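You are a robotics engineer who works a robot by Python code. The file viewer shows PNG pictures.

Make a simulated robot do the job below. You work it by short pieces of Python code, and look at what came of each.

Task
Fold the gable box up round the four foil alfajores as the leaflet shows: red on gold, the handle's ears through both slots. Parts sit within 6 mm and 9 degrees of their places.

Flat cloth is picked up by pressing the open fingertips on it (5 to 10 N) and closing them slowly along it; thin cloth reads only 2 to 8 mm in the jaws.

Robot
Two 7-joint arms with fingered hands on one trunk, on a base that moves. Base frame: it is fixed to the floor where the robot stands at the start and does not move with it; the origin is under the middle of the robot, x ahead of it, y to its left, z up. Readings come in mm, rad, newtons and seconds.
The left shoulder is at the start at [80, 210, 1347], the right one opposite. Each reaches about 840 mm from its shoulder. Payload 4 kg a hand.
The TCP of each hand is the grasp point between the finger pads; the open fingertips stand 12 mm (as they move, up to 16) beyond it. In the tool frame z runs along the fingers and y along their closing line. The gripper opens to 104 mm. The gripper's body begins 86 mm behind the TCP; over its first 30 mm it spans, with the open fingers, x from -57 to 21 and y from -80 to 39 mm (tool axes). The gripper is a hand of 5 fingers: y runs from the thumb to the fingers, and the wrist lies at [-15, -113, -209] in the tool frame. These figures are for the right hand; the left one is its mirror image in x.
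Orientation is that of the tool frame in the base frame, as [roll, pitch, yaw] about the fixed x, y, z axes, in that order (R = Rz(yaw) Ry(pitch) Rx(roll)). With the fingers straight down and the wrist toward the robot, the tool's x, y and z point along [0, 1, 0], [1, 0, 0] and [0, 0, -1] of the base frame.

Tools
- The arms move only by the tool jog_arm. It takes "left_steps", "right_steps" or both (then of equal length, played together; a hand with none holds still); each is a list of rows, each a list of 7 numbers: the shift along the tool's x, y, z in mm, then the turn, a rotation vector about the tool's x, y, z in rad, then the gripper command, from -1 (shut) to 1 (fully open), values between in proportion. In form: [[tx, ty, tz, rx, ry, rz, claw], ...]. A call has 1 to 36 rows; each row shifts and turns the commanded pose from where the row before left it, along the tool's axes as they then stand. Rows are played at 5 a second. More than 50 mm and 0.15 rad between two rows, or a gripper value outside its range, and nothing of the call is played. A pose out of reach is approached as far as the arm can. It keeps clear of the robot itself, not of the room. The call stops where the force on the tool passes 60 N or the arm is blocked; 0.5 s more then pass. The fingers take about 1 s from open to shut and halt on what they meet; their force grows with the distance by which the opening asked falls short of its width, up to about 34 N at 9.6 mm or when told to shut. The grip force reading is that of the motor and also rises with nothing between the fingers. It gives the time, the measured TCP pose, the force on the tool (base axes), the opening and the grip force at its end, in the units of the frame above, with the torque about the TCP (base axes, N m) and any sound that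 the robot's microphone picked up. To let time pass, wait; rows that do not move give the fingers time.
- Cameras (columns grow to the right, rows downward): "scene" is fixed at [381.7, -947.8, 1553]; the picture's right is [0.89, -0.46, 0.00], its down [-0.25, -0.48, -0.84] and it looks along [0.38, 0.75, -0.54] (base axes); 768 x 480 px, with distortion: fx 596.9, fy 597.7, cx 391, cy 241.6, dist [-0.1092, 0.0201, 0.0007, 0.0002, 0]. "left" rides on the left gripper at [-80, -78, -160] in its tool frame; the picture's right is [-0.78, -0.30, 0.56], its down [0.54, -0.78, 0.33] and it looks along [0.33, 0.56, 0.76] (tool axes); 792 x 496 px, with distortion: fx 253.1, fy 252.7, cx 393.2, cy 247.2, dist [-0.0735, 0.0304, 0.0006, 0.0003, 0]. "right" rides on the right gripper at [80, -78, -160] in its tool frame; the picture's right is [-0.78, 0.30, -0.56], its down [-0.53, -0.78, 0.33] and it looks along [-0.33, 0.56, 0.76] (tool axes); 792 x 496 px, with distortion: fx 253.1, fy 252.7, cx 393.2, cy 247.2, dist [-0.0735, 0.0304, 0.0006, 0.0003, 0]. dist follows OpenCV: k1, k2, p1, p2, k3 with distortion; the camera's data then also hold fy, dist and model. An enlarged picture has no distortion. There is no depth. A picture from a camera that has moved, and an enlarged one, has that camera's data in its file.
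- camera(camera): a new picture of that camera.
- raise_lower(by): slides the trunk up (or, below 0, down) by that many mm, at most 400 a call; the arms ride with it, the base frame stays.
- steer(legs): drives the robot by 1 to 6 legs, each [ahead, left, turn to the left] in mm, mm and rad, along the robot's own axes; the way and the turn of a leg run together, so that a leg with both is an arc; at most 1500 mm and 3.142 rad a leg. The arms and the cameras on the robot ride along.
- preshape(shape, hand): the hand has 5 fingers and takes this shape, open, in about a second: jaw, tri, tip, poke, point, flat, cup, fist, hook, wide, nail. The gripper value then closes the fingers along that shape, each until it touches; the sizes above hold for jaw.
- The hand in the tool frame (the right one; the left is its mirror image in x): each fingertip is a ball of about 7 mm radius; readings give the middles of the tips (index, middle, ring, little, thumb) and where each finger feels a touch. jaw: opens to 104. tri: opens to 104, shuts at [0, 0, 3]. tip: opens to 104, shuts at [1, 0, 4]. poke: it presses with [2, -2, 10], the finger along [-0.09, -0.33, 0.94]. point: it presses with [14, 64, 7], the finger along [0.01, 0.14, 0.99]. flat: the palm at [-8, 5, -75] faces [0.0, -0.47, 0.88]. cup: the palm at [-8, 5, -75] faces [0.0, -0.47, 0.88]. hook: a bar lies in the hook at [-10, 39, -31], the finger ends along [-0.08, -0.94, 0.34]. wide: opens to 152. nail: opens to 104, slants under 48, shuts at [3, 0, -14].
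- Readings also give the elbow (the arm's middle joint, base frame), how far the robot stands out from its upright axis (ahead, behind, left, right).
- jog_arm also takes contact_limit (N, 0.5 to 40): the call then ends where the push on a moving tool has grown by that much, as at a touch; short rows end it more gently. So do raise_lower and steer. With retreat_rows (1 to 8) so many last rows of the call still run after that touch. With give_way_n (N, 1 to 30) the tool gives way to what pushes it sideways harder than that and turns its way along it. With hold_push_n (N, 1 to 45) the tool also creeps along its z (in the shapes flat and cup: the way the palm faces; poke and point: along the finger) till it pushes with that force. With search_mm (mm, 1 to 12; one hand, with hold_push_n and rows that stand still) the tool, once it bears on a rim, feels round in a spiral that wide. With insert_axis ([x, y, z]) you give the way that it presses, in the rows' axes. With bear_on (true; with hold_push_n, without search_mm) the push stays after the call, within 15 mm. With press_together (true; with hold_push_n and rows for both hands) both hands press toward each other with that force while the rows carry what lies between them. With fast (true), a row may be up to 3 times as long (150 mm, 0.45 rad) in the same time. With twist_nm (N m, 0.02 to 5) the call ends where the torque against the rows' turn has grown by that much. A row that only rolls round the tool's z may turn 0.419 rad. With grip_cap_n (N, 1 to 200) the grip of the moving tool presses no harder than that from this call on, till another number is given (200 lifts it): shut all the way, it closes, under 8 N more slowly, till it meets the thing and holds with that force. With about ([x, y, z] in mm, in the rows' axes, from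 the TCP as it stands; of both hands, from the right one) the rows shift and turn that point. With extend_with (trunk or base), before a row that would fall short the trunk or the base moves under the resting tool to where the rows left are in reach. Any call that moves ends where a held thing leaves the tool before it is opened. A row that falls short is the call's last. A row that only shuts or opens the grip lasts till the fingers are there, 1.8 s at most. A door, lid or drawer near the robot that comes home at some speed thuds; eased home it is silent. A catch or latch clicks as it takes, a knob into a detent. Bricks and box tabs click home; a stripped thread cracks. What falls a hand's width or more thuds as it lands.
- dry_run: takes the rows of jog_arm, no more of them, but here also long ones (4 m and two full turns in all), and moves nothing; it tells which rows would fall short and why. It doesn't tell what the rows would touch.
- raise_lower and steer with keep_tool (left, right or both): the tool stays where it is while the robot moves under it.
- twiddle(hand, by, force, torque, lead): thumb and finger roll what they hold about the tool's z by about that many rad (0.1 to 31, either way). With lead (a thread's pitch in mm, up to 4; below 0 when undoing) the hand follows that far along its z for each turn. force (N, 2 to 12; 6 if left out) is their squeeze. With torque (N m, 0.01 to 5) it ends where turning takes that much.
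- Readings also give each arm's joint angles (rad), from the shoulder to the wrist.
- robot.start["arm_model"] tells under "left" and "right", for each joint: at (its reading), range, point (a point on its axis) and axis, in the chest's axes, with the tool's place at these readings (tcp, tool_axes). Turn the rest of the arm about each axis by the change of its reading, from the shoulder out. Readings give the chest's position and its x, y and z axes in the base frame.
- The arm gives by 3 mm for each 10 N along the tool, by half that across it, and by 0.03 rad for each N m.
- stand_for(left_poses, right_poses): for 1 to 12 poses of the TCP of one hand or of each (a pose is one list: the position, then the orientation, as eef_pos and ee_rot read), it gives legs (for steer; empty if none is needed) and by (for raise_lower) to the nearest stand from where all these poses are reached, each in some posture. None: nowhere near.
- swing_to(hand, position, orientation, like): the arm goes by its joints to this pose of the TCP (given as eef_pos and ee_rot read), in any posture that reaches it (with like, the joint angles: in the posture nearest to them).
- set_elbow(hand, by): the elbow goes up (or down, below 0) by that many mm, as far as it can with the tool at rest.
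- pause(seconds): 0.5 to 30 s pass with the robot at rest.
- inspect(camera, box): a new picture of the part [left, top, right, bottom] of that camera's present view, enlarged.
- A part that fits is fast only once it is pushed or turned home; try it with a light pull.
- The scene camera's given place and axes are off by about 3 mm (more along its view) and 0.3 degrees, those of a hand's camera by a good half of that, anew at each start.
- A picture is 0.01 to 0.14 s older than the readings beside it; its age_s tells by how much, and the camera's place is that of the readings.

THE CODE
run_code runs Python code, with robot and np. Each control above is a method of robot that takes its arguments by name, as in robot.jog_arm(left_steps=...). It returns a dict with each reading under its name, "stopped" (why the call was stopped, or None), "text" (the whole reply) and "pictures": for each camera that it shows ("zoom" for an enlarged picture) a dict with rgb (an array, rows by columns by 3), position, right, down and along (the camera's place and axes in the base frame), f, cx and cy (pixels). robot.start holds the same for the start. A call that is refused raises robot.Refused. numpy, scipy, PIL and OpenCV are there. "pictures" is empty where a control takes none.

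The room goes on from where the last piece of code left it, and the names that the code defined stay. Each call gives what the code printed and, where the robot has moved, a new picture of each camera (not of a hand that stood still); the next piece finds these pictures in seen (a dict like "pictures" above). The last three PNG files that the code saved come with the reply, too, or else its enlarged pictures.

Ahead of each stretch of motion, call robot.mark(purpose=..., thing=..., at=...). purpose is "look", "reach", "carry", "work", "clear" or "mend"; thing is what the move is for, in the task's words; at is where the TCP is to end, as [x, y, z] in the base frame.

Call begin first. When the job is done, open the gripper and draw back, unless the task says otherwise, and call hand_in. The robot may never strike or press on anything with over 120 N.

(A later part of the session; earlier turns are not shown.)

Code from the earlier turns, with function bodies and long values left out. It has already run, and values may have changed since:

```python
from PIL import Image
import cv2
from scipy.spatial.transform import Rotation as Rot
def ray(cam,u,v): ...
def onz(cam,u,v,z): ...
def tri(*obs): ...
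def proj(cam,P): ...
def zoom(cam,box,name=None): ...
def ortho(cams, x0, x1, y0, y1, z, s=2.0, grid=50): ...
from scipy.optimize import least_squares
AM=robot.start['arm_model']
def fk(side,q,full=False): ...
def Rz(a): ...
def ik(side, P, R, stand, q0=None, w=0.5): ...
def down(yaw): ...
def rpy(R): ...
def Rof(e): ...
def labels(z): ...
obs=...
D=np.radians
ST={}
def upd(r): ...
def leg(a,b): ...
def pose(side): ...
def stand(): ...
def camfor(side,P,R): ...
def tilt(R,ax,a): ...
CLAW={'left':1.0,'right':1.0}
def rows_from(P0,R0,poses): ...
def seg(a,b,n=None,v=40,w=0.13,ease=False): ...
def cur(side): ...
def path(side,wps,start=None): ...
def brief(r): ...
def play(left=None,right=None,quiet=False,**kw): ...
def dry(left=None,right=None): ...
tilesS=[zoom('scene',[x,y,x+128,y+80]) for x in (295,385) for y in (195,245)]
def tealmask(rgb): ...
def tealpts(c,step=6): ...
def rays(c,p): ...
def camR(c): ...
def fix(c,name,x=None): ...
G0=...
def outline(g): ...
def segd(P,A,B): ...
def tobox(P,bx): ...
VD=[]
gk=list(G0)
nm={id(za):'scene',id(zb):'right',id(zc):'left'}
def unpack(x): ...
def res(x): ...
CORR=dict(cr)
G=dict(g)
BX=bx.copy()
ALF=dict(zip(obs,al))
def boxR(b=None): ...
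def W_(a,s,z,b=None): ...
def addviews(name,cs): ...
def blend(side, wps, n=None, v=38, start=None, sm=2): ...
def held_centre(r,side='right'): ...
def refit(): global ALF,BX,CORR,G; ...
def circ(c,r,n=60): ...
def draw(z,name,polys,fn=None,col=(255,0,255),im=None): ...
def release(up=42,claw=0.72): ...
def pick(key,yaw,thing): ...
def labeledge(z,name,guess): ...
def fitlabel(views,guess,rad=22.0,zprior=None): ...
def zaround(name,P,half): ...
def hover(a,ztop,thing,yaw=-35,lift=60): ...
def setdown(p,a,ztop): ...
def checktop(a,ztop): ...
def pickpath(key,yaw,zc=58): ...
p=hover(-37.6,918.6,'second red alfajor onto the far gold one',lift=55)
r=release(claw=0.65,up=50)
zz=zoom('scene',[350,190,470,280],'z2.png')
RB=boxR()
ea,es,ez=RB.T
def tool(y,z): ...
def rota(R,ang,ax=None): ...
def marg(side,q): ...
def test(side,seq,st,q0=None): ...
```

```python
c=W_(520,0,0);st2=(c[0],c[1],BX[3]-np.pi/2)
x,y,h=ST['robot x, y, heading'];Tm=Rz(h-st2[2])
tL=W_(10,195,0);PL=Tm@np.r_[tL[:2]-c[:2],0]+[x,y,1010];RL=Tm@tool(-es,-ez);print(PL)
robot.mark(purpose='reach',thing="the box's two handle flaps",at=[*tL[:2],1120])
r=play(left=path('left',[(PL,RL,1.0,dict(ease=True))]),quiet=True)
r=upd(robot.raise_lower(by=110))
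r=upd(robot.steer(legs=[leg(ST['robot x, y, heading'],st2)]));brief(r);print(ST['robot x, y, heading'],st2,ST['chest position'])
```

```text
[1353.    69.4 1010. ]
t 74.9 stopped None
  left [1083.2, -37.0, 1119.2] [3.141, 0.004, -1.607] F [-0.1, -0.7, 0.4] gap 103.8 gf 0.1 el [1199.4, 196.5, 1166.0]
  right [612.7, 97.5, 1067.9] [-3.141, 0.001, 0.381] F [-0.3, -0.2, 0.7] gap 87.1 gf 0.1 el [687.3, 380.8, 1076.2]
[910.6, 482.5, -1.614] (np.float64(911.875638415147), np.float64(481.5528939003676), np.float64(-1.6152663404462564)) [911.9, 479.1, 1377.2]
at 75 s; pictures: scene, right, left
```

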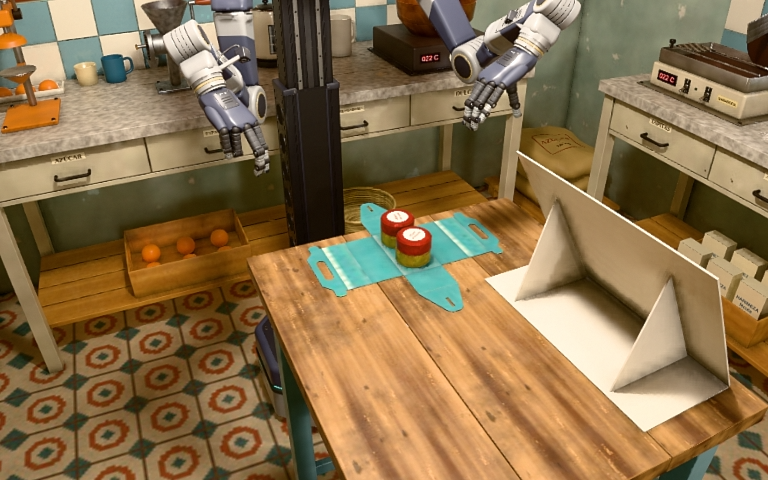

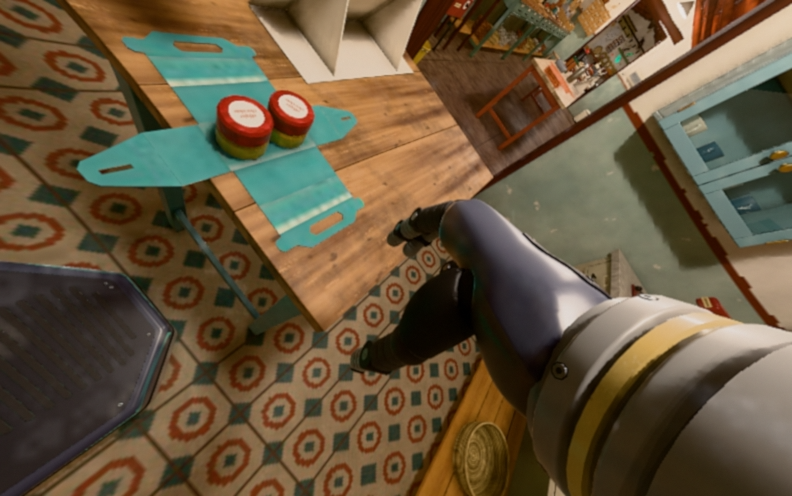

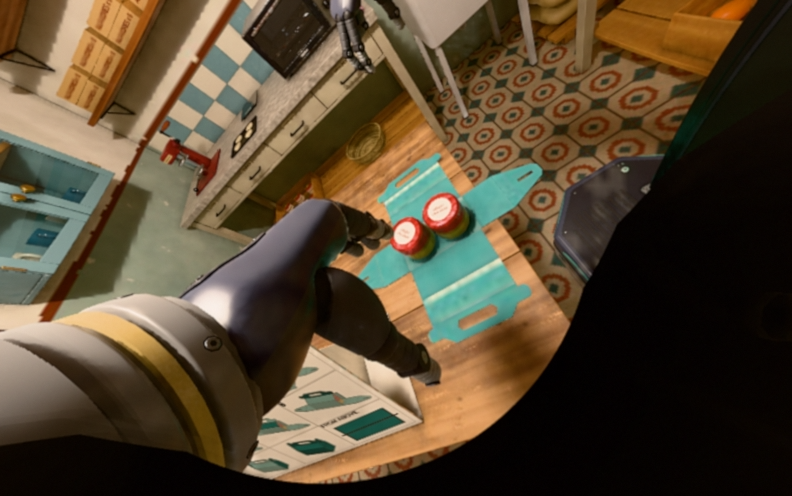

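```python
addviews('left',[zoom('left',[x,y,x+170,y+106]) for x,y in ((375,145),(390,245))]);addviews('right',[zoom('right',[x,y,x+170,y+106]) for x,y in ((70,100),(110,25),(220,160))])
def claw(mm): return 2*mm/104-1
r=upd(robot.preshape(shape='nail',hand='right'));CLAW['right']=1.0;print(r['right_fingertips'])
RR=tool(es,-ez);Pb=W_(0,-193.5,28)-RR[:,0]*3
robot.mark(purpose='reach',thing="right handle flap's bar",at=W_(0,-193.5,4).tolist())
r=play(right=blend('right',[(Pb+[0,0,50],RR,claw(24)),(Pb,RR,claw(24))]));print(r['right_fingertips'])
P,R=pose('right')
z1=zaround('right',P,42);z2=zaround('scene',P,40);Image.fromarray(z1['rgb']).save('z1.png');Image.fromarray(z2['rgb']).save('z2.png')
```

```text
[[0.0, 57.6, 2.3], [-8.9, -3.6, -44.9], [-24.4, -7.0, -56.1], [-35.9, -8.3, -62.7], [0.4, -60.4, 0.3]]
t 79.0 stopped None
  left [1083.3, -37.1, 1119.2] [-3.14, 0.005, -1.611] F [-0.7, 0.9, 0.1] gap 103.8 gf 0.0 el [1199.4, 196.5, 1166.0]
  right [694.2, -33.1, 888.3] [3.142, -0.003, 1.524] F [0.5, -0.3, -0.8] gap 25.1 gf 0.1 el [647.2, 252.2, 1125.5]
  > right joints allow a turn about the tool's z of: [4.014, -0.698]
[[2.1, 17.6, -14.6], [-9.2, -4.2, -48.0], [-24.4, -7.0, -56.1], [-35.9, -8.3, -62.7], [2.1, -20.7, -15.4]]
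at 79 s; pictures: scene, right, z1.png, z2.png
```

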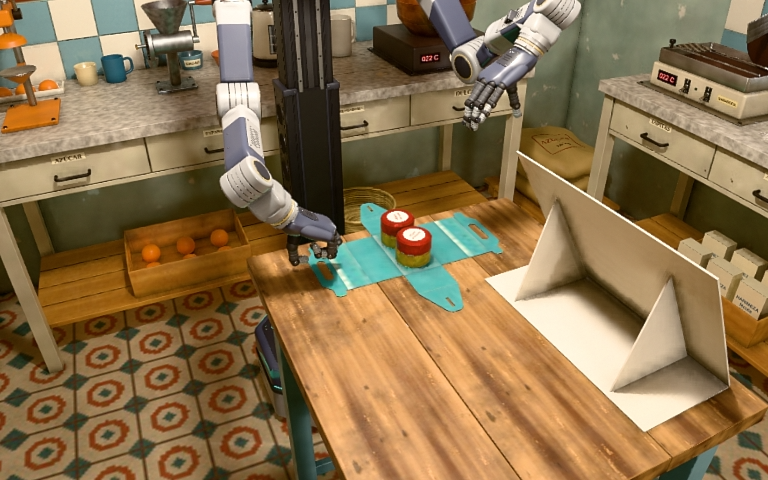

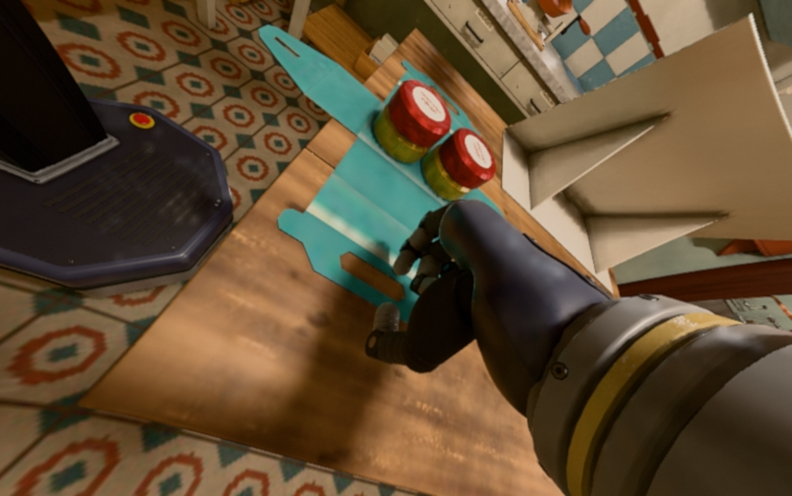

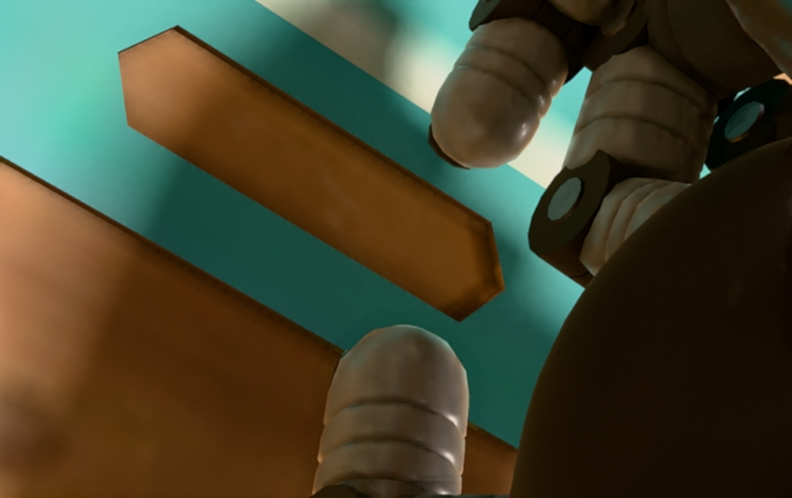

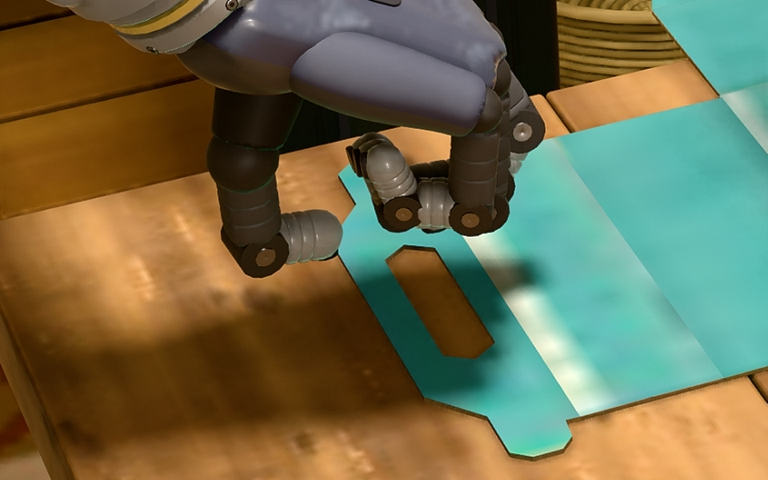

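```python
def tipsW(side):
    P,R=pose(side);return P+np.array(ST[side+'_fingertips'])@R.T
T=tipsW('right');print(T[[0,4]],tobox(T[[0,4]],BX))
z1=zoom('right',[340,215,470,380]);z3=zoom('left',[370,140,470,220],'z3.png')
A,B=outline(G)
def flatpolys(b=None):
    A,B=outline(G);return [[W_(p[0]*sa,p[1]*ss,0,b),W_(q[0]*sa,q[1]*ss,0,b)] for p,q in zip(A,B) for sa in(1,-1) for ss in(1,-1)]
def ballpolys(z,name,T,r=7):
    c=fix(z,name);t=np.linspace(0,2*np.pi,40);out=[]
    for p in T:
        d=p-c['position'];d/=np.linalg.norm(d);u=np.cross(d,[0.3,0.2,1]);u/=np.linalg.norm(u);v=np.cross(d,u);out.append(p+r*(np.outer(np.cos(t),u)+np.outer(np.sin(t),v)))
    return out
im=draw(z1,'right',flatpolys()+ballpolys(z1,'right',T),'z1.png')
im=draw(z2,'scene',flatpolys()+ballpolys(z2,'scene',T),'z2.png')
```

```text
[[711.9 -31.9 902.9]
 [673.6 -30.1 903.7]] [[  -1.8 -177. ]
 [  -1.7 -215.3]]
at 79 s; pictures: z3.png, z1.png, z2.png
```

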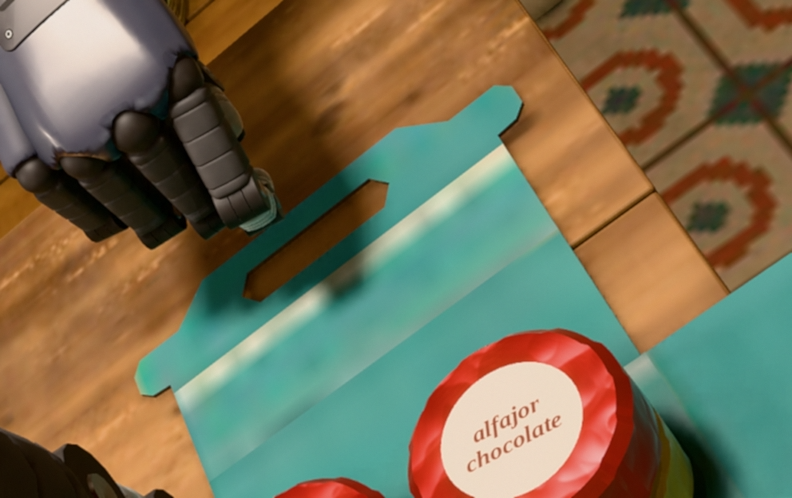

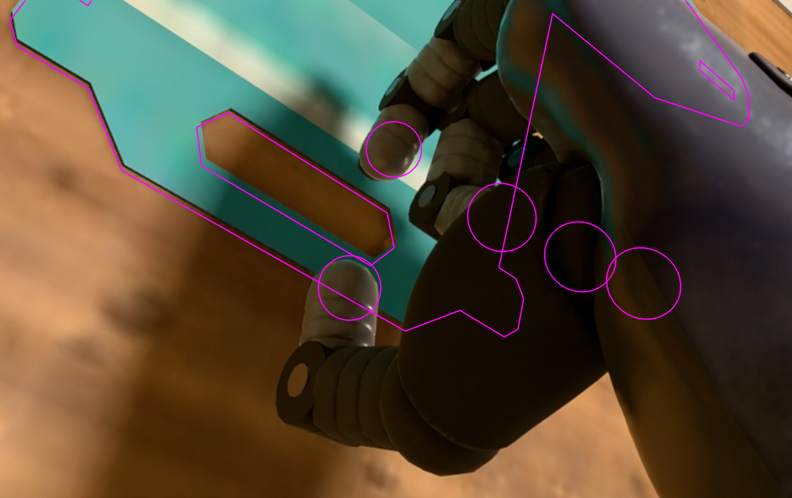

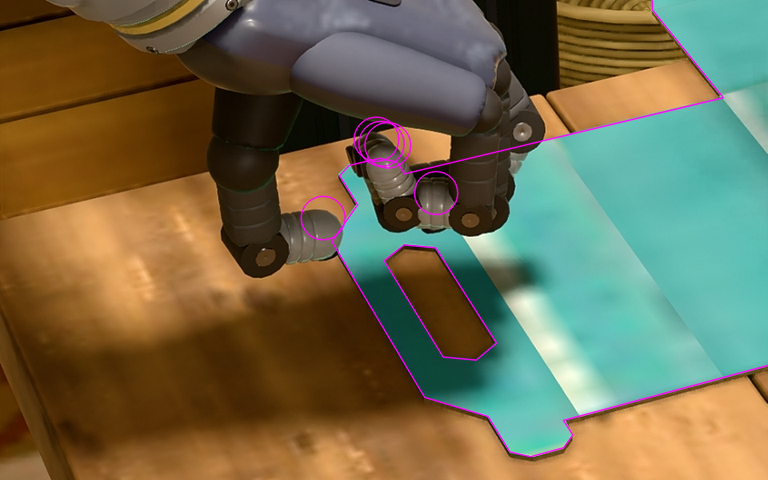

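```python
TL=tipsW('left');TR=tipsW('right')
za1=zaround('right',pose('right')[0],42)
za2=zoom('left',[330,205,462,395]);za3=zaround('scene',pose('left')[0]+[0,0,10],40)
def grid(im):
    for x in range(0,im.shape[1],50): cv2.line(im,(x,0),(x,8),(255,255,0),1)
    return im
draw(za1,'right',ballpolys(za1,'right',TR[[0,4]]),'z1.png');draw(za2,'left',ballpolys(za2,'left',TL[[0,1,4]]),'z2.png');draw(za3,'scene',ballpolys(za3,'scene',TL),'z3.png')
print(proj(fix(za1,'right'),TR[[0,4]]),proj(fix(za2,'left'),TL[[0,1,4]]),proj(fix(za3,'scene'),TL),proj(fix(z2,'scene'),TR[[0,4]]),sep='\n')
```

```text
[[498.4 105.8]
 [411.  379.1]]
[[369.   61. ]
 [331.9  86.7]
 [477.  418.1]]
[[223.2 300.6]
 [246.5 323.3]
 [271.8 330.1]
 [308.7 291.2]
 [523.6 255.1]]
[[435.7 192.6]
 [322.7 217.6]]
at 79 s; pictures: z1.png, z2.png, z3.png
```

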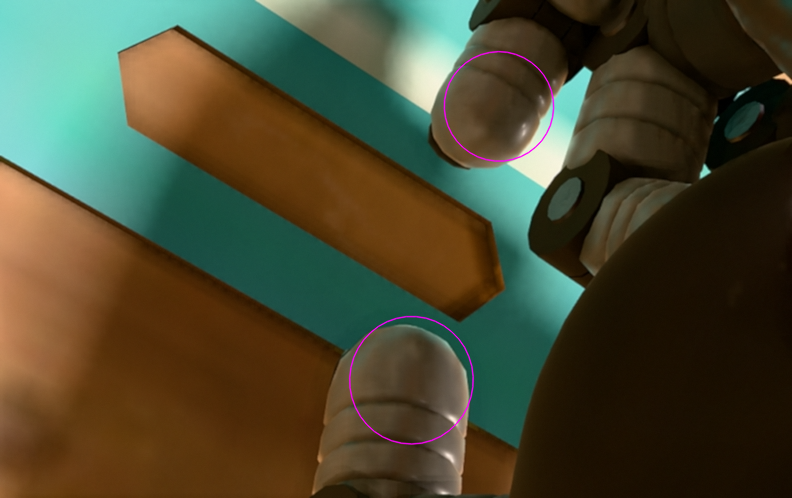

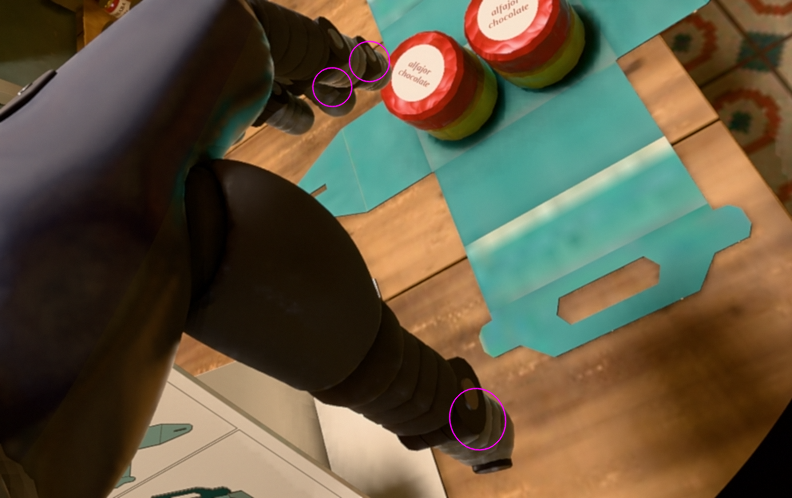

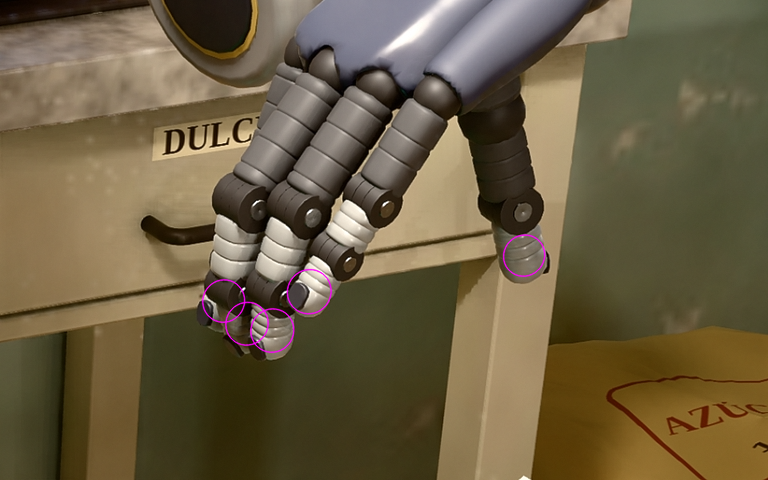

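```python
TIPO=[('right',za1,TR[0],(485,113),3),('right',za1,TR[4],(402,389),3),('left',za2,TL[0],(372,69),3),('left',za2,TL[1],(335,96),3),('left',za2,TL[4],(485,436),3),
('scene',za3,TL[2],(270,337),0.7),('scene',za3,TL[4],(522,261),0.7),('scene',z2,TR[4],(320,233),1.0)]
addviews('right',[za1,z1]);addviews('left',[za2])
keyof=lambda c:tuple(np.round(np.array(c['position'])/4).astype(int))
def bundle():
    global BX,CORR,G,ALF
    ks=sorted({(n,keyof(c)) for n,c,p in VD if n!='scene'});ki={k:i for i,k in enumerate(ks)};n0=22+len(gk)+12
    VS=[(n,c,p[::3]) for n,c,p in VD]
    def f(x):
        bx,cr,g,al=unpack(x[:n0]);pv=x[n0:].reshape(-1,6);A,B=outline(g);out=[]
        def fx(c,n):
            k=(n,keyof(c));return fix(c,n,cr[n]+(pv[ki[k]] if k in ki else 0))
        for n,c,p in VS:
            c2=fx(c,n);d=rays(c2,p);P=c2['position']+d*((bx[2]-c2['position'][2])/d[:,2])[:,None];out.append(segd(np.abs(tobox(P,bx)),A,B)*0.8)
        for a,(k,o) in zip(al,obs.items()):
            for c,u,v in o:
                oo,d=ray(fx(c,nm[id(c)]),u,v);out.append(np.cross(a-oo,d)*1.0)
        for n,c,P,uv,w in TIPO:
            oo,d=ray(fix(c,n,cr[n]),*uv);out.append(np.cross(P-oo,d)*w)
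        out.append((al[:,2]-al[:,2].mean())*2)
        for k,(sp,sr) in dict(scene=(3,5),left=(1.7,3),right=(1.7,3)).items(): out.append(cr[k]/np.array([sp]*3+[sr]*3))
        out.append((pv/np.array([0.7]*3+[2]*3)).ravel());out.append(np.array([g[k]-G0[k] for k in gk])*0.1)
        return np.concatenate(out)
    x0=np.r_[BX,CORR['scene'],CORR['left'],CORR['right'],[G[k] for k in gk],np.array([ALF[k] for k in obs]).ravel(),np.zeros(6*len(ks))]
    s=least_squares(f,x0,loss='soft_l1',f_scale=1.5,x_scale=np.r_[1,1,1,.01,np.ones(len(x0)-4)],max_nfev=12)
    bx,cr,g,al=unpack(s.x[:n0]);CORR=dict(cr);G=dict(g);BX=bx.copy();ALF=dict(zip(obs,al))
    print(bx[:3],np.degrees(bx[3]),cr,{k:round(float(v),1) for k,v in g.items()},al,s.x[n0:].reshape(-1,6),np.sqrt(np.mean(s.fun**2)),sep='\n')
bundle()
draw(za1,'right',flatpolys()+ballpolys(za1,'right',TR[[0,4]]),'z1.png');draw(z2,'scene',flatpolys()+ballpolys(z2,'scene',TR[[0,4]]),'z2.png');print(tobox(TR[[0,4]],BX))
```

```text
[889.6 -38.2 862.1]
-2.7568091166484123
{'scene': array([2.2, 0.8, 6.5, 1.9, 4.5, 0.4]), 'left': array([ 0.3,  1.8, -0.2,  0.2,  0.5, -1. ]), 'right': array([ 1.4,  1.8, -0.4,  1. ,  0.4,  2. ])}
{'L': 80.0, 'W': 41.7, 'Ls': 77.7, 'wall': 65.8, 'roof': 49.8, 'hh': 41.7, 'ear': 91.0, 'e0': 5.7, 'e1': 26.7, 'ew': 66.0, 'gab': 70.9, 's0': 30.1, 's1': 58.0, 'sw': 3.1, 'h0': 10.7, 'h1': 29.2, 'hl': 36.1, 'hl2': 30.0, 'top': 48.2, 'sh': 66.1, 'gw': 15.8, 'gw2': 8.0, 'gc': 5.8}
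[[ 670.  -176.   890.6]
 [ 763.9 -287.1  890.6]
 [ 731.6 -383.   890.6]
 [ 859.8 -436.2  890.5]]
[[-0.3  0.6 -0.6  0.2 -0.9 -0.1]
 [-0.4  0.2 -0.2 -0.5 -1.1  0.1]
 [ 0.2  0.  -0.3 -0.1  1.2 -0.3]
 [-0.1 -0.9 -0.2  0.8 -2.3 -0.4]
 [-0.2  0.4 -0.4 -0.9  0.8  0.6]
 [-0.2 -0.4  0.1 -0.9  0.1 -0.8]
 [-0.3 -0.  -0.1  0.9 -0.6  0.3]
 [-0.3  0.5  0.5  0.5 -0.5 -0.2]
 [ 0.6 -0.1  0.1  0.9  1.2  1.2]]
0.4273177307626097
[[  -2.2 -177.8]
 [  -2.3 -216.1]]
at 79 s; pictures: z1.png, z2.png
```

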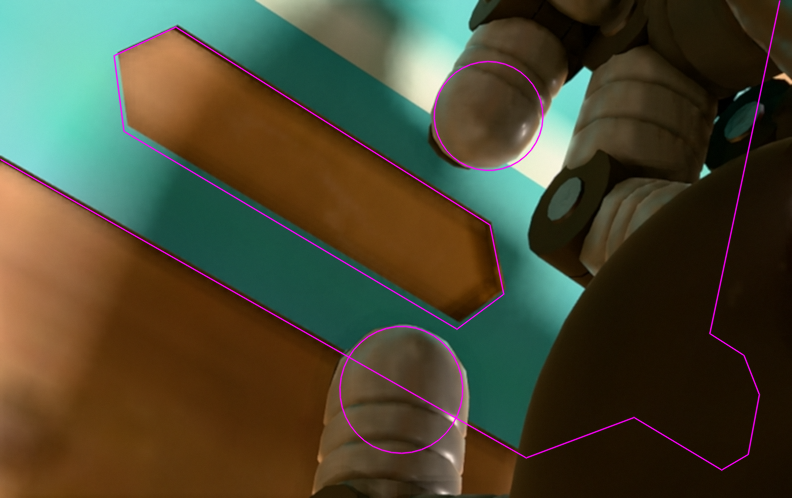

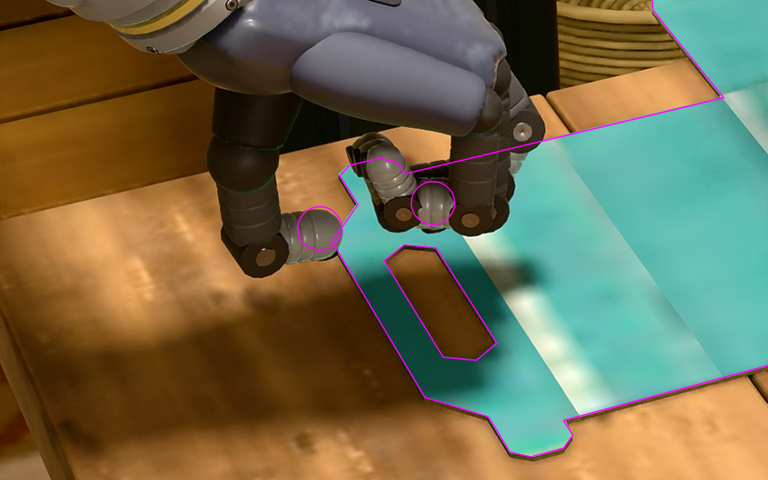

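```python
RB=boxR();ea,es,ez=RB.T
P,R=pose('right');RR=tool(es,-ez);mid=np.array(ST['right_fingertips'])[[0,4]].mean(0)
t=W_(0,-192.8,0)-RR[:,:2]@mid[:2]
ps=path('right',[([*t[:2],862],RR,claw(18),dict(n=3))])
r=play(right=ps,quiet=True);T=tipsW('right');print(T[[0,4]],tobox(T[[0,4]],BX))
P,R=pose('right');corr=es*(-192.8-tobox(T[[0,4]],BX)[:,1].mean())
r=play(right=path('right',[(P+corr+[0,0,-4],R,claw(18),dict(n=2)),(P+corr+[0,0,-14],R,claw(18),dict(n=6))]),contact_limit=3)
T=tipsW('right');print(r['right_fingertips'],T[[0,4]],tobox(T[[0,4]],BX))
def look(side='right',half=42,sh=34,off=(0,0,10)):
    P,R=pose(side);a=zaround(side,P+R[:,2]*-10,half);b=zaround('scene',P+off,sh);Image.fromarray(a['rgb']).save('z1.png');Image.fromarray(b['rgb']).save('z2.png');return a,b
a_,b_=look(sh=40)
```

```text
[[715.7 -28.2 875.4]
 [681.8 -26.3 876.8]] [[   1.6 -174.2]
 [   1.9 -208.2]]
t 82.1 stopped stopped in row 7 (right hand): the force on the tool changed by as much as was asked; the commanded pose now lies on the row's line, as far along as the tool got
  left [1083.5, -37.3, 1119.2] [-3.14, 0.005, -1.611] F [-0.9, -0.1, -0.4] gap 103.8 gf 0.0 el [1199.4, 196.5, 1166.0]
  right [698.0, -32.8, 852.7] [3.142, -0.001, 1.523] F [0.5, -0.9, 1.5] gap 17.9 gf 0.0 el [649.9, 248.6, 1127.7]
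  > right_touch: [[6.6, 13.0, -6.4], -, -, -, -]
  > right joints allow a turn about the tool's z of: [3.665, -0.349]
  > stopped in row 7 (right hand): the force on the tool changed by as much as was asked; the commanded pose now lies on the row's line, as far along as the tool got
[[2.4, 15.8, -13.5], [-8.6, -3.3, -46.9], [-25.1, -7.3, -55.6], [-35.9, -8.3, -62.7], [3.1, -17.3, -15.3]] [[713.9 -31.2 866.2]
 [680.9 -28.9 868. ]] [[  -1.4 -175.8]
 [  -0.7 -208.9]]
at 82 s; pictures: scene, right, z1.png, z2.png
```

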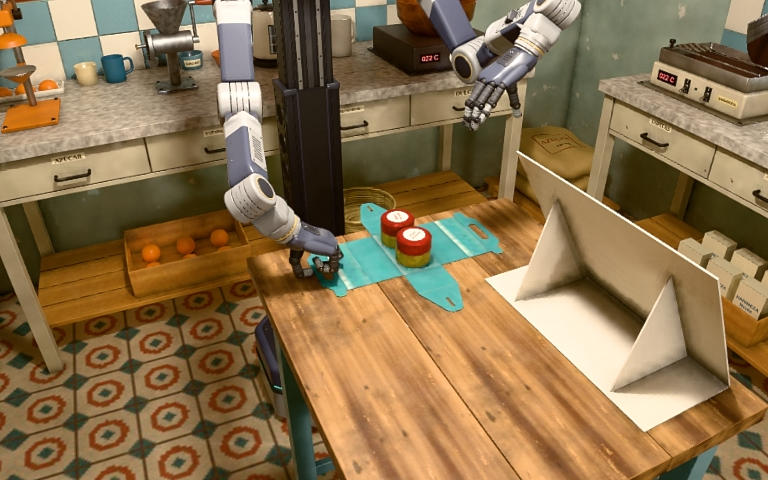

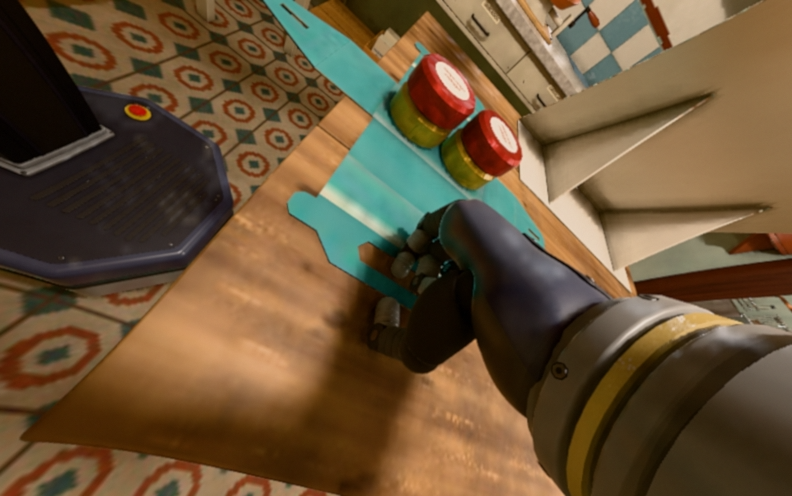

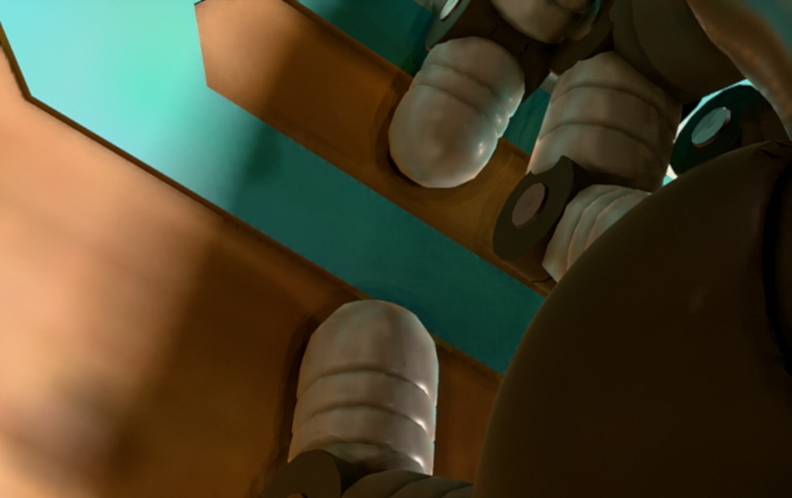

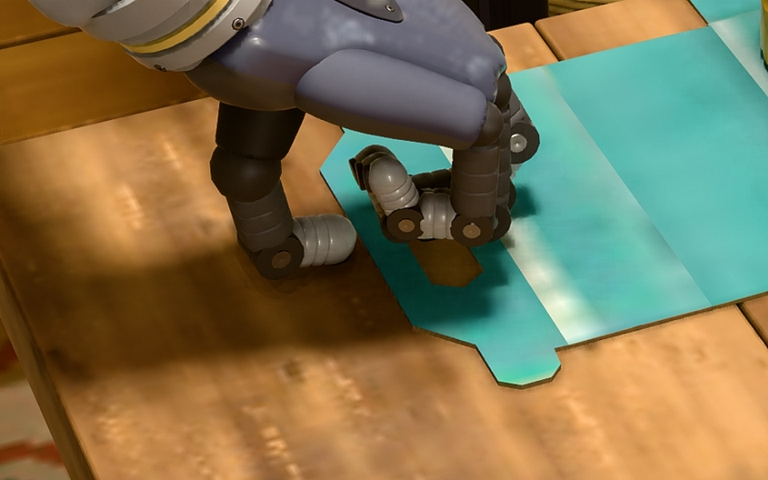

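```python
P,R=pose('right')
robot.mark(purpose='work',thing="pinch the right handle's bar",at=P.tolist())
c0=claw(18)
r=upd(robot.jog_arm(right_steps=[[0,0,0,0,0,0,c0]]*3+[[0,0,0,0,0,0,-1]]*2,hold_push_n=3,grip_cap_n=5));CLAW['right']=-1;brief(r)
T=tipsW('right');print(r['right_fingertips'],T[[0,4]],tobox(T[[0,4]],BX))
a_,b_=look(sh=40)
```

```text
t 83.6 stopped None
  left [1084.2, -37.7, 1119.9] [-3.141, 0.005, -1.609] F [0.6, -0.2, -0.4] gap 103.8 gf 0.1 el [1199.4, 196.5, 1166.0]
  right [699.2, -31.9, 853.3] [3.138, 0.008, 1.524] F [2.2, -0.2, 2.6] gap 10.5 gf 4.4 el [649.9, 248.6, 1127.7]
  > left_mean force: [0.13, -0.2, 0.2]
  > right_mean force: [0.62, 0.03, 2.89]
  > right_touch: [[3.7, 10.9, -7.7], -, -, -, -]
  > right joints allow a turn about the tool's z of: [3.665, -0.349]
[[4.8, 10.1, -13.6], [-8.6, -3.3, -46.9], [-25.1, -7.3, -55.6], [-35.9, -8.3, -62.7], [2.6, -14.9, -14.7]] [[709.5 -27.5 866.9]
 [684.4 -28.5 867.9]] [[   2.1 -180.4]
 [  -0.1 -205.4]]
at 84 s; pictures: scene, right, z1.png, z2.png
```

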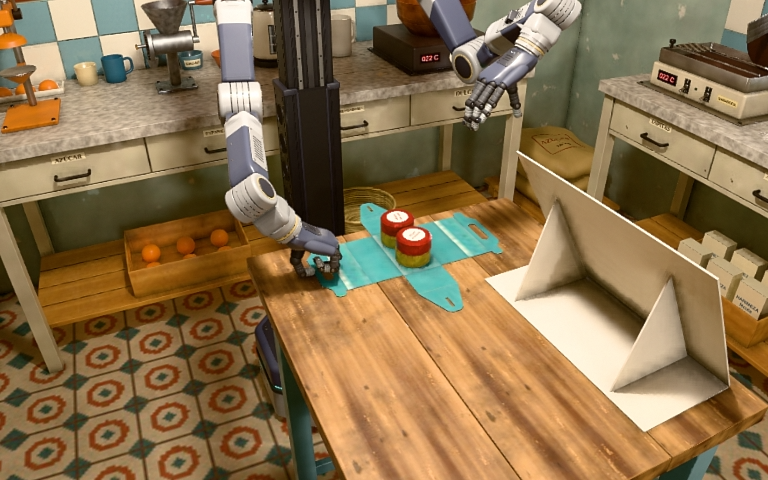

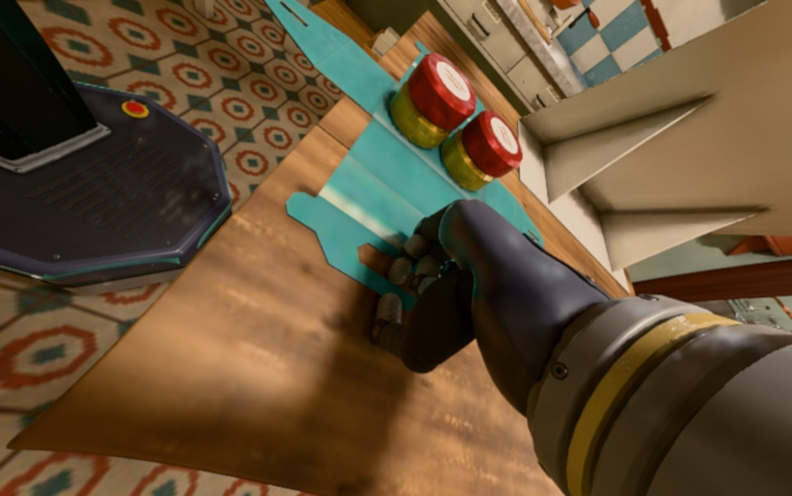

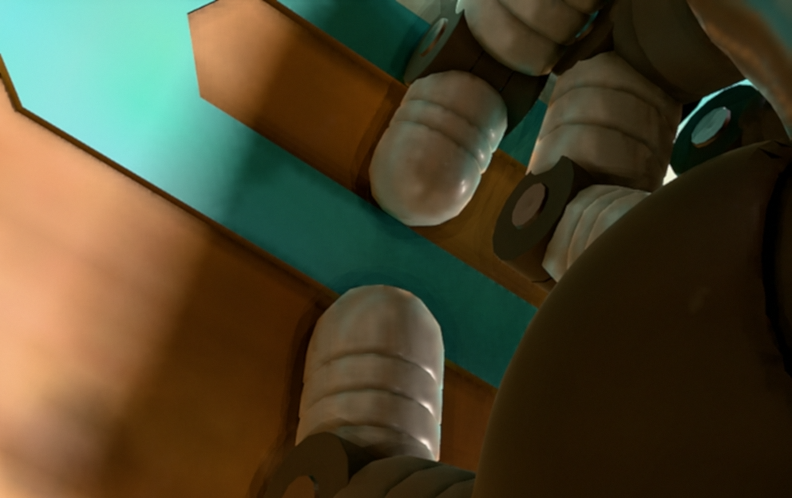

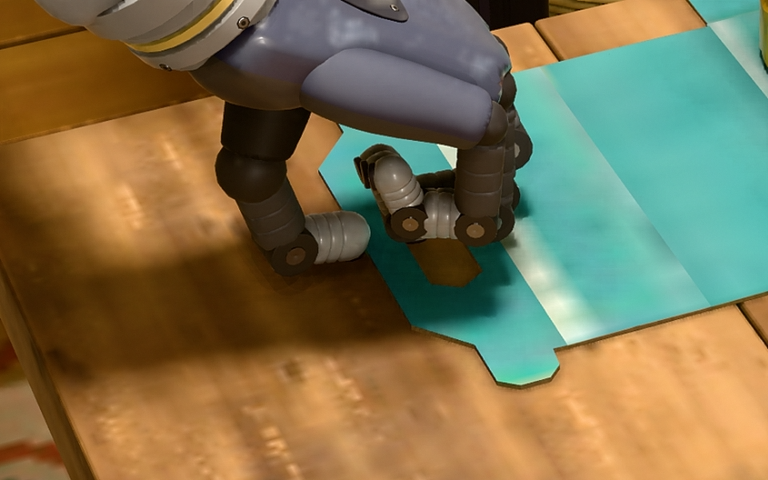

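```python
r=upd(robot.jog_arm(right_steps=[[0,0,0,0,0,0,-1]]*5,hold_push_n=2.5,grip_cap_n=7));brief(r)
T=tipsW('right');print(r['right_fingertips'],T[[0,4]],tobox(T[[0,4]],BX))
a_,b_=look(sh=40)
```

```text
t 85.0 stopped None
  left [1084.5, -38.2, 1120.5] [3.141, 0.005, -1.611] F [-0.1, -0.3, -0.2] gap 103.8 gf 0.3 el [1199.4, 196.5, 1166.0]
  right [697.7, -31.6, 853.5] [3.139, 0.006, 1.524] F [1.6, 0.1, 2.8] gap 7.7 gf 7.2 el [648.3, 247.5, 1128.1]
  > left_mean force: [-0.1, -0.1, -0.15]
  > right_mean force: [2.03, -0.27, 2.82]
  > right_touch: [[0.5, 8.0, -7.0], -, -, -, [-1.4, -7.8, -8.1]]
  > right joints allow a turn about the tool's z of: [3.665, -0.349]
[[2.9, 9.8, -14.1], [-9.4, -2.7, -57.9], [-25.3, -5.6, -63.7], [-36.2, -7.4, -70.2], [2.1, -13.2, -15.1]] [[707.6 -29.1 867.6]
 [684.6 -28.8 868.6]] [[   0.4 -182.2]
 [  -0.4 -205.2]]
at 85 s; pictures: scene, z1.png, z2.png
```

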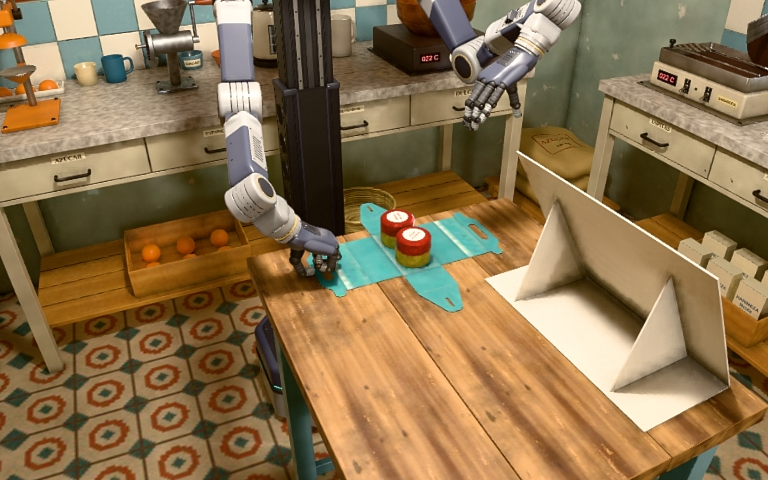

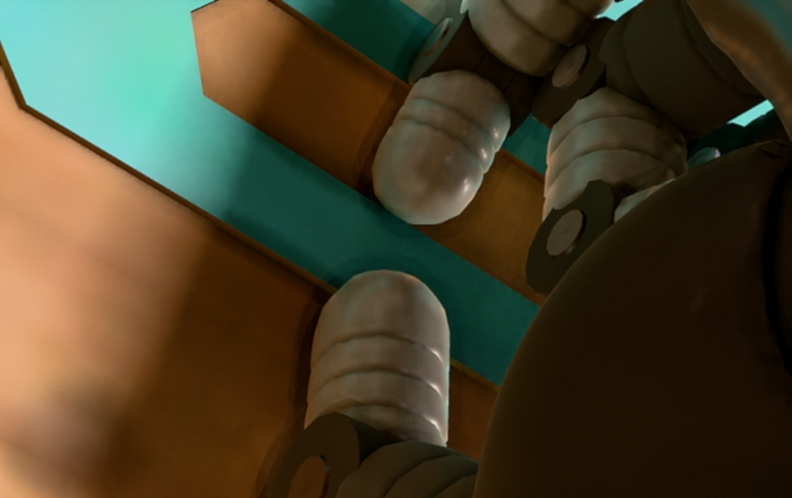

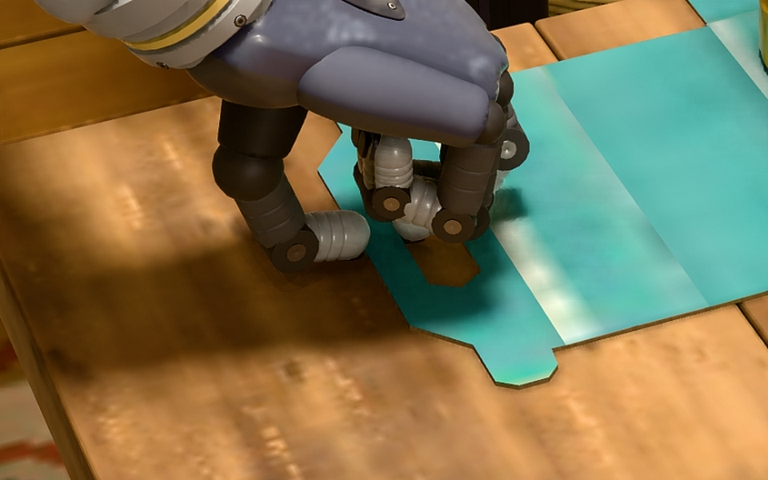

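```python
def arc(P,R,H,ax,angs,c,shrink=0):
    out=[]
    for i,a in enumerate(angs):
        Q=Rot.from_rotvec(ax*D(a)).as_matrix();d=P-H;dp=d-ax*(d@ax);d=d-dp/np.linalg.norm(dp)*shrink*(i+1)/len(angs);out.append((H+Q@d,Q@R,c))
    return out
P,R=pose('right');H=W_(0,-41.7,-1);PG0=(P.copy(),R.copy())
ps=arc(P,R,H,ea,[2,4.5,7.5,11,15],-1,shrink=0.5);print(ps[-1][0])
robot.mark(purpose='work',thing='fold the right long wall up',at=ps[-1][0].tolist())
r=play(right=ps+[ps[-1]]*2);print(r['right_fingertips'],r['right_torque'])
a_,b_=look(sh=55,off=(40,0,0))
```

```text
[701.3 -31.8 892.6]
t 87.1 stopped None
  left [1084.4, -38.4, 1120.5] [3.141, 0.005, -1.611] F [-0.8, 0.9, -0.4] gap 103.8 gf 0.0 el [1199.4, 196.5, 1166.0]
  right [700.7, -31.3, 890.7] [-2.883, 0.003, 1.53] F [1.4, 0.6, -0.4] gap 6.8 gf 7.0 el [660.5, 259.4, 1120.3]
  > left_mean force: [0.04, 0.14, -0.27]
  > right_mean force: [0.05, 0.03, -0.29]
  > right_touch: [[-0.8, 4.9, -8.4], -, -, -, [-0.7, -7.7, -7.4]]
  > right joints allow a turn about the tool's z of: [3.665, -0.873]
[[2.8, 10.8, -13.2], [-8.9, -2.9, -58.9], [-24.7, -4.9, -64.6], [-36.8, -4.9, -70.1], [2.1, -13.2, -15.1]] [-0.03, 0.03, -0.04]
at 87 s; pictures: scene, right, z1.png, z2.png
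```

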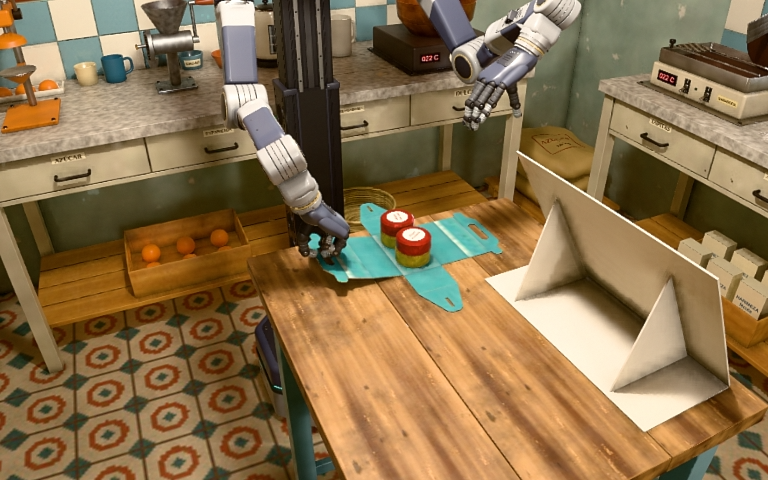

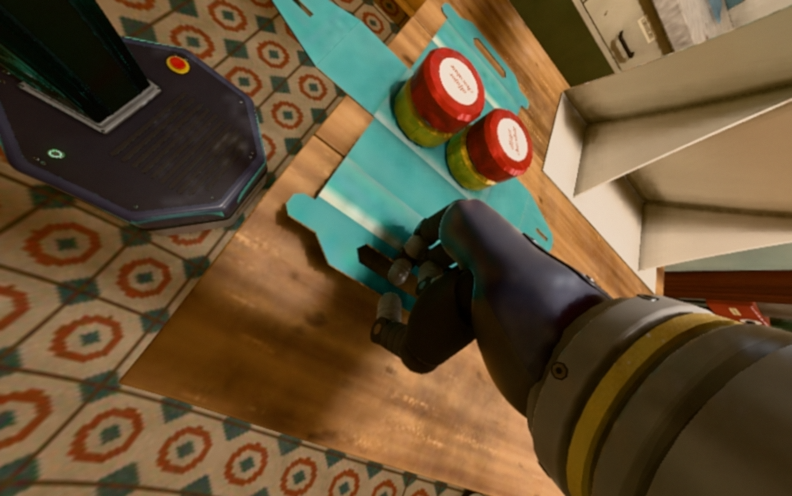

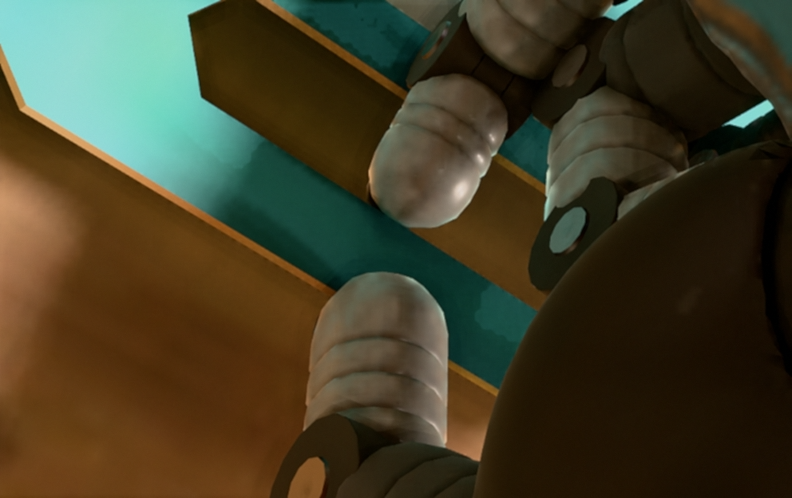

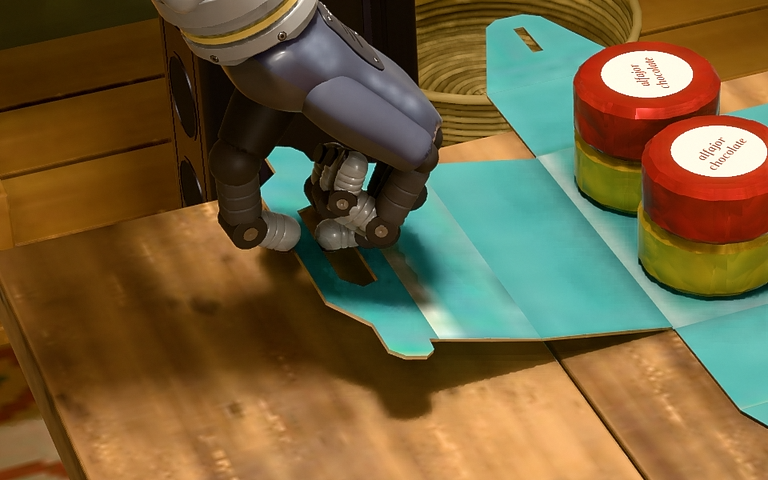

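```python
def B_(P,b=None):
    b=BX if b is None else b
    return (np.array(P,float)-b[:3])@boxR(b)
def ona(z,name,u,v,a):
    o,d=ray(fix(z,name),u,v);ob=B_(o);db=d@boxR();return ob+db*(a-ob[0])/db[0]
pts=[ona(b_,'scene',*uv,-77.7) for uv in ((668,325),(540,337),(441,339))];print(pts)
for p,q in zip(pts,pts[1:]): d=q-p;print(np.degrees(np.arctan2(d[2],-d[1])),np.linalg.norm(d))
def chain(w,rf,h,sg,t=0.0):
    # side flap sg=-1 right,+1 left: crease points (s,z) and handle angle
    p0=np.array([G['W'],-t]);a1=D(w);a2=a1+D(rf);a3=a2+D(h)
    p1=p0+G['wall']*np.array([np.cos(a1),np.sin(a1)]);p2=p1+G['roof']*np.array([np.cos(a2),np.sin(a2)])
    return [p*[sg,1] for p in(p0,p1,p2)],a3
def carry_pose(PG,w,rf,h,sg):
    (p0,p1,p2),a3=chain(w,rf,h,sg);C0=W_(0,sg*(G['W']+G['wall']+G['roof']),0);Q=Rot.from_rotvec(ea*a3*-sg).as_matrix()
    return W_(0,*p2)+Q@(PG[0]-C0),Q@PG[1]
def foldpath(PG,keys,sg,ns):
    out=[]
    for k0,k1,n in zip(keys,keys[1:],ns):
        for i in range(1,n+1):
            k=np.array(k0)+(np.array(k1)-np.array(k0))*i/n;out.append((*carry_pose(PG,*k,sg),-1))
    return out
ps=foldpath(PG0,[(12,5,-2),(18,36,-2),(70,36,-38)],-1,[7,10])
print(B_(ps[0][0]),B_(pose('right')[0]),B_(ps[-1][0]))
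PLh=W_(0,193,45);RLn=tool(-es,-ez)
pl=path('left',[(PLh,RLn,claw(20),dict(n=8,ease=True))])
d=dry(right=ps,left=pl)
```

```text
[array([-77.7, -44.9,   1. ]), array([ -77.7, -107.5,   13.2]), array([ -77.7, -153.7,   26.1])]
11.034393006403855 63.7344445657344
15.585788521647025 47.94223186871777
[  -2.6 -187.5   37.5] [  -2.2 -189.    28.6] [ -2.6 -71.5 138.6]
every row is in reach
left fingertips at the last pose, as now bent (base frame): [[1025.0, -39.0, 903.0], [1023.0, -56.0, 902.0], [1021.0, -73.0, 906.0], [1024.0, -88.0, 925.0], [1141.0, -50.0, 905.0]]
right fingertips at the last pose, as now bent (base frame): [[834.0, -36.0, 997.0], [871.0, -50.0, 1027.0], [875.0, -66.0, 1031.0], [879.0, -78.0, 1033.0], [827.0, -37.0, 1020.0]]
at 87 s; pictures: scene
```

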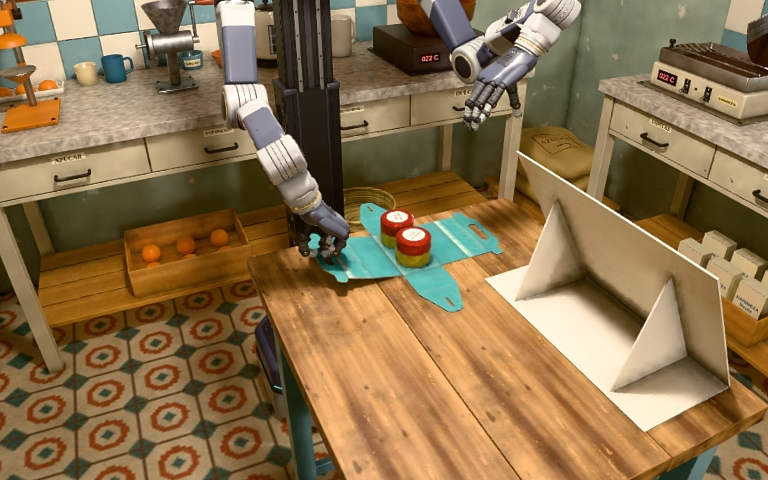

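```python
def fitflat(views,sel,b0=None,tol=4):
    b0=BX if b0 is None else b0;A,B=outline(G);data=[]
    for z,n in views:
        c=fix(z,n);p=tealpts(z,3);d=rays(c,p);P=c['position']+d*((b0[2]-c['position'][2])/d[:,2])[:,None]
        q=tobox(P,b0);k=(np.abs(segd(np.abs(q),A,B))<tol)&sel(q[:,0],q[:,1]);data.append(P[k])
    P=np.concatenate(data)
    s=least_squares(lambda x:segd(np.abs(tobox(P,np.array([x[0],x[1],0,x[2]/100]))),A,B),[b0[0],b0[1],b0[3]*100],loss='soft_l1',f_scale=0.3)
    b=np.array([s.x[0],s.x[1],b0[2],s.x[2]/100]);print('fit',b[:2],np.degrees(b[3]).round(2),len(P),'med',np.median(np.abs(s.fun)).round(2));return b
tS=[zoom('scene',[x,y,x+128,y+80]) for x,y in ((345,195),(385,195),(385,245))]
sel=lambda a,s:(s>45)|((np.abs(a)>85)&(np.abs(s)<45))
b1=fitflat([(t,'scene') for t in tS],sel);b0=fitflat([(t,'scene') for t in tilesS],sel)
```

```text
fit [888.8 -38.2] -2.83 1154 med 0.14
fit [889.6 -38.2] -2.77 1100 med 0.13
at 87 s; pictures: 152_zoom.png, 153_zoom.png, 154_zoom.png
```

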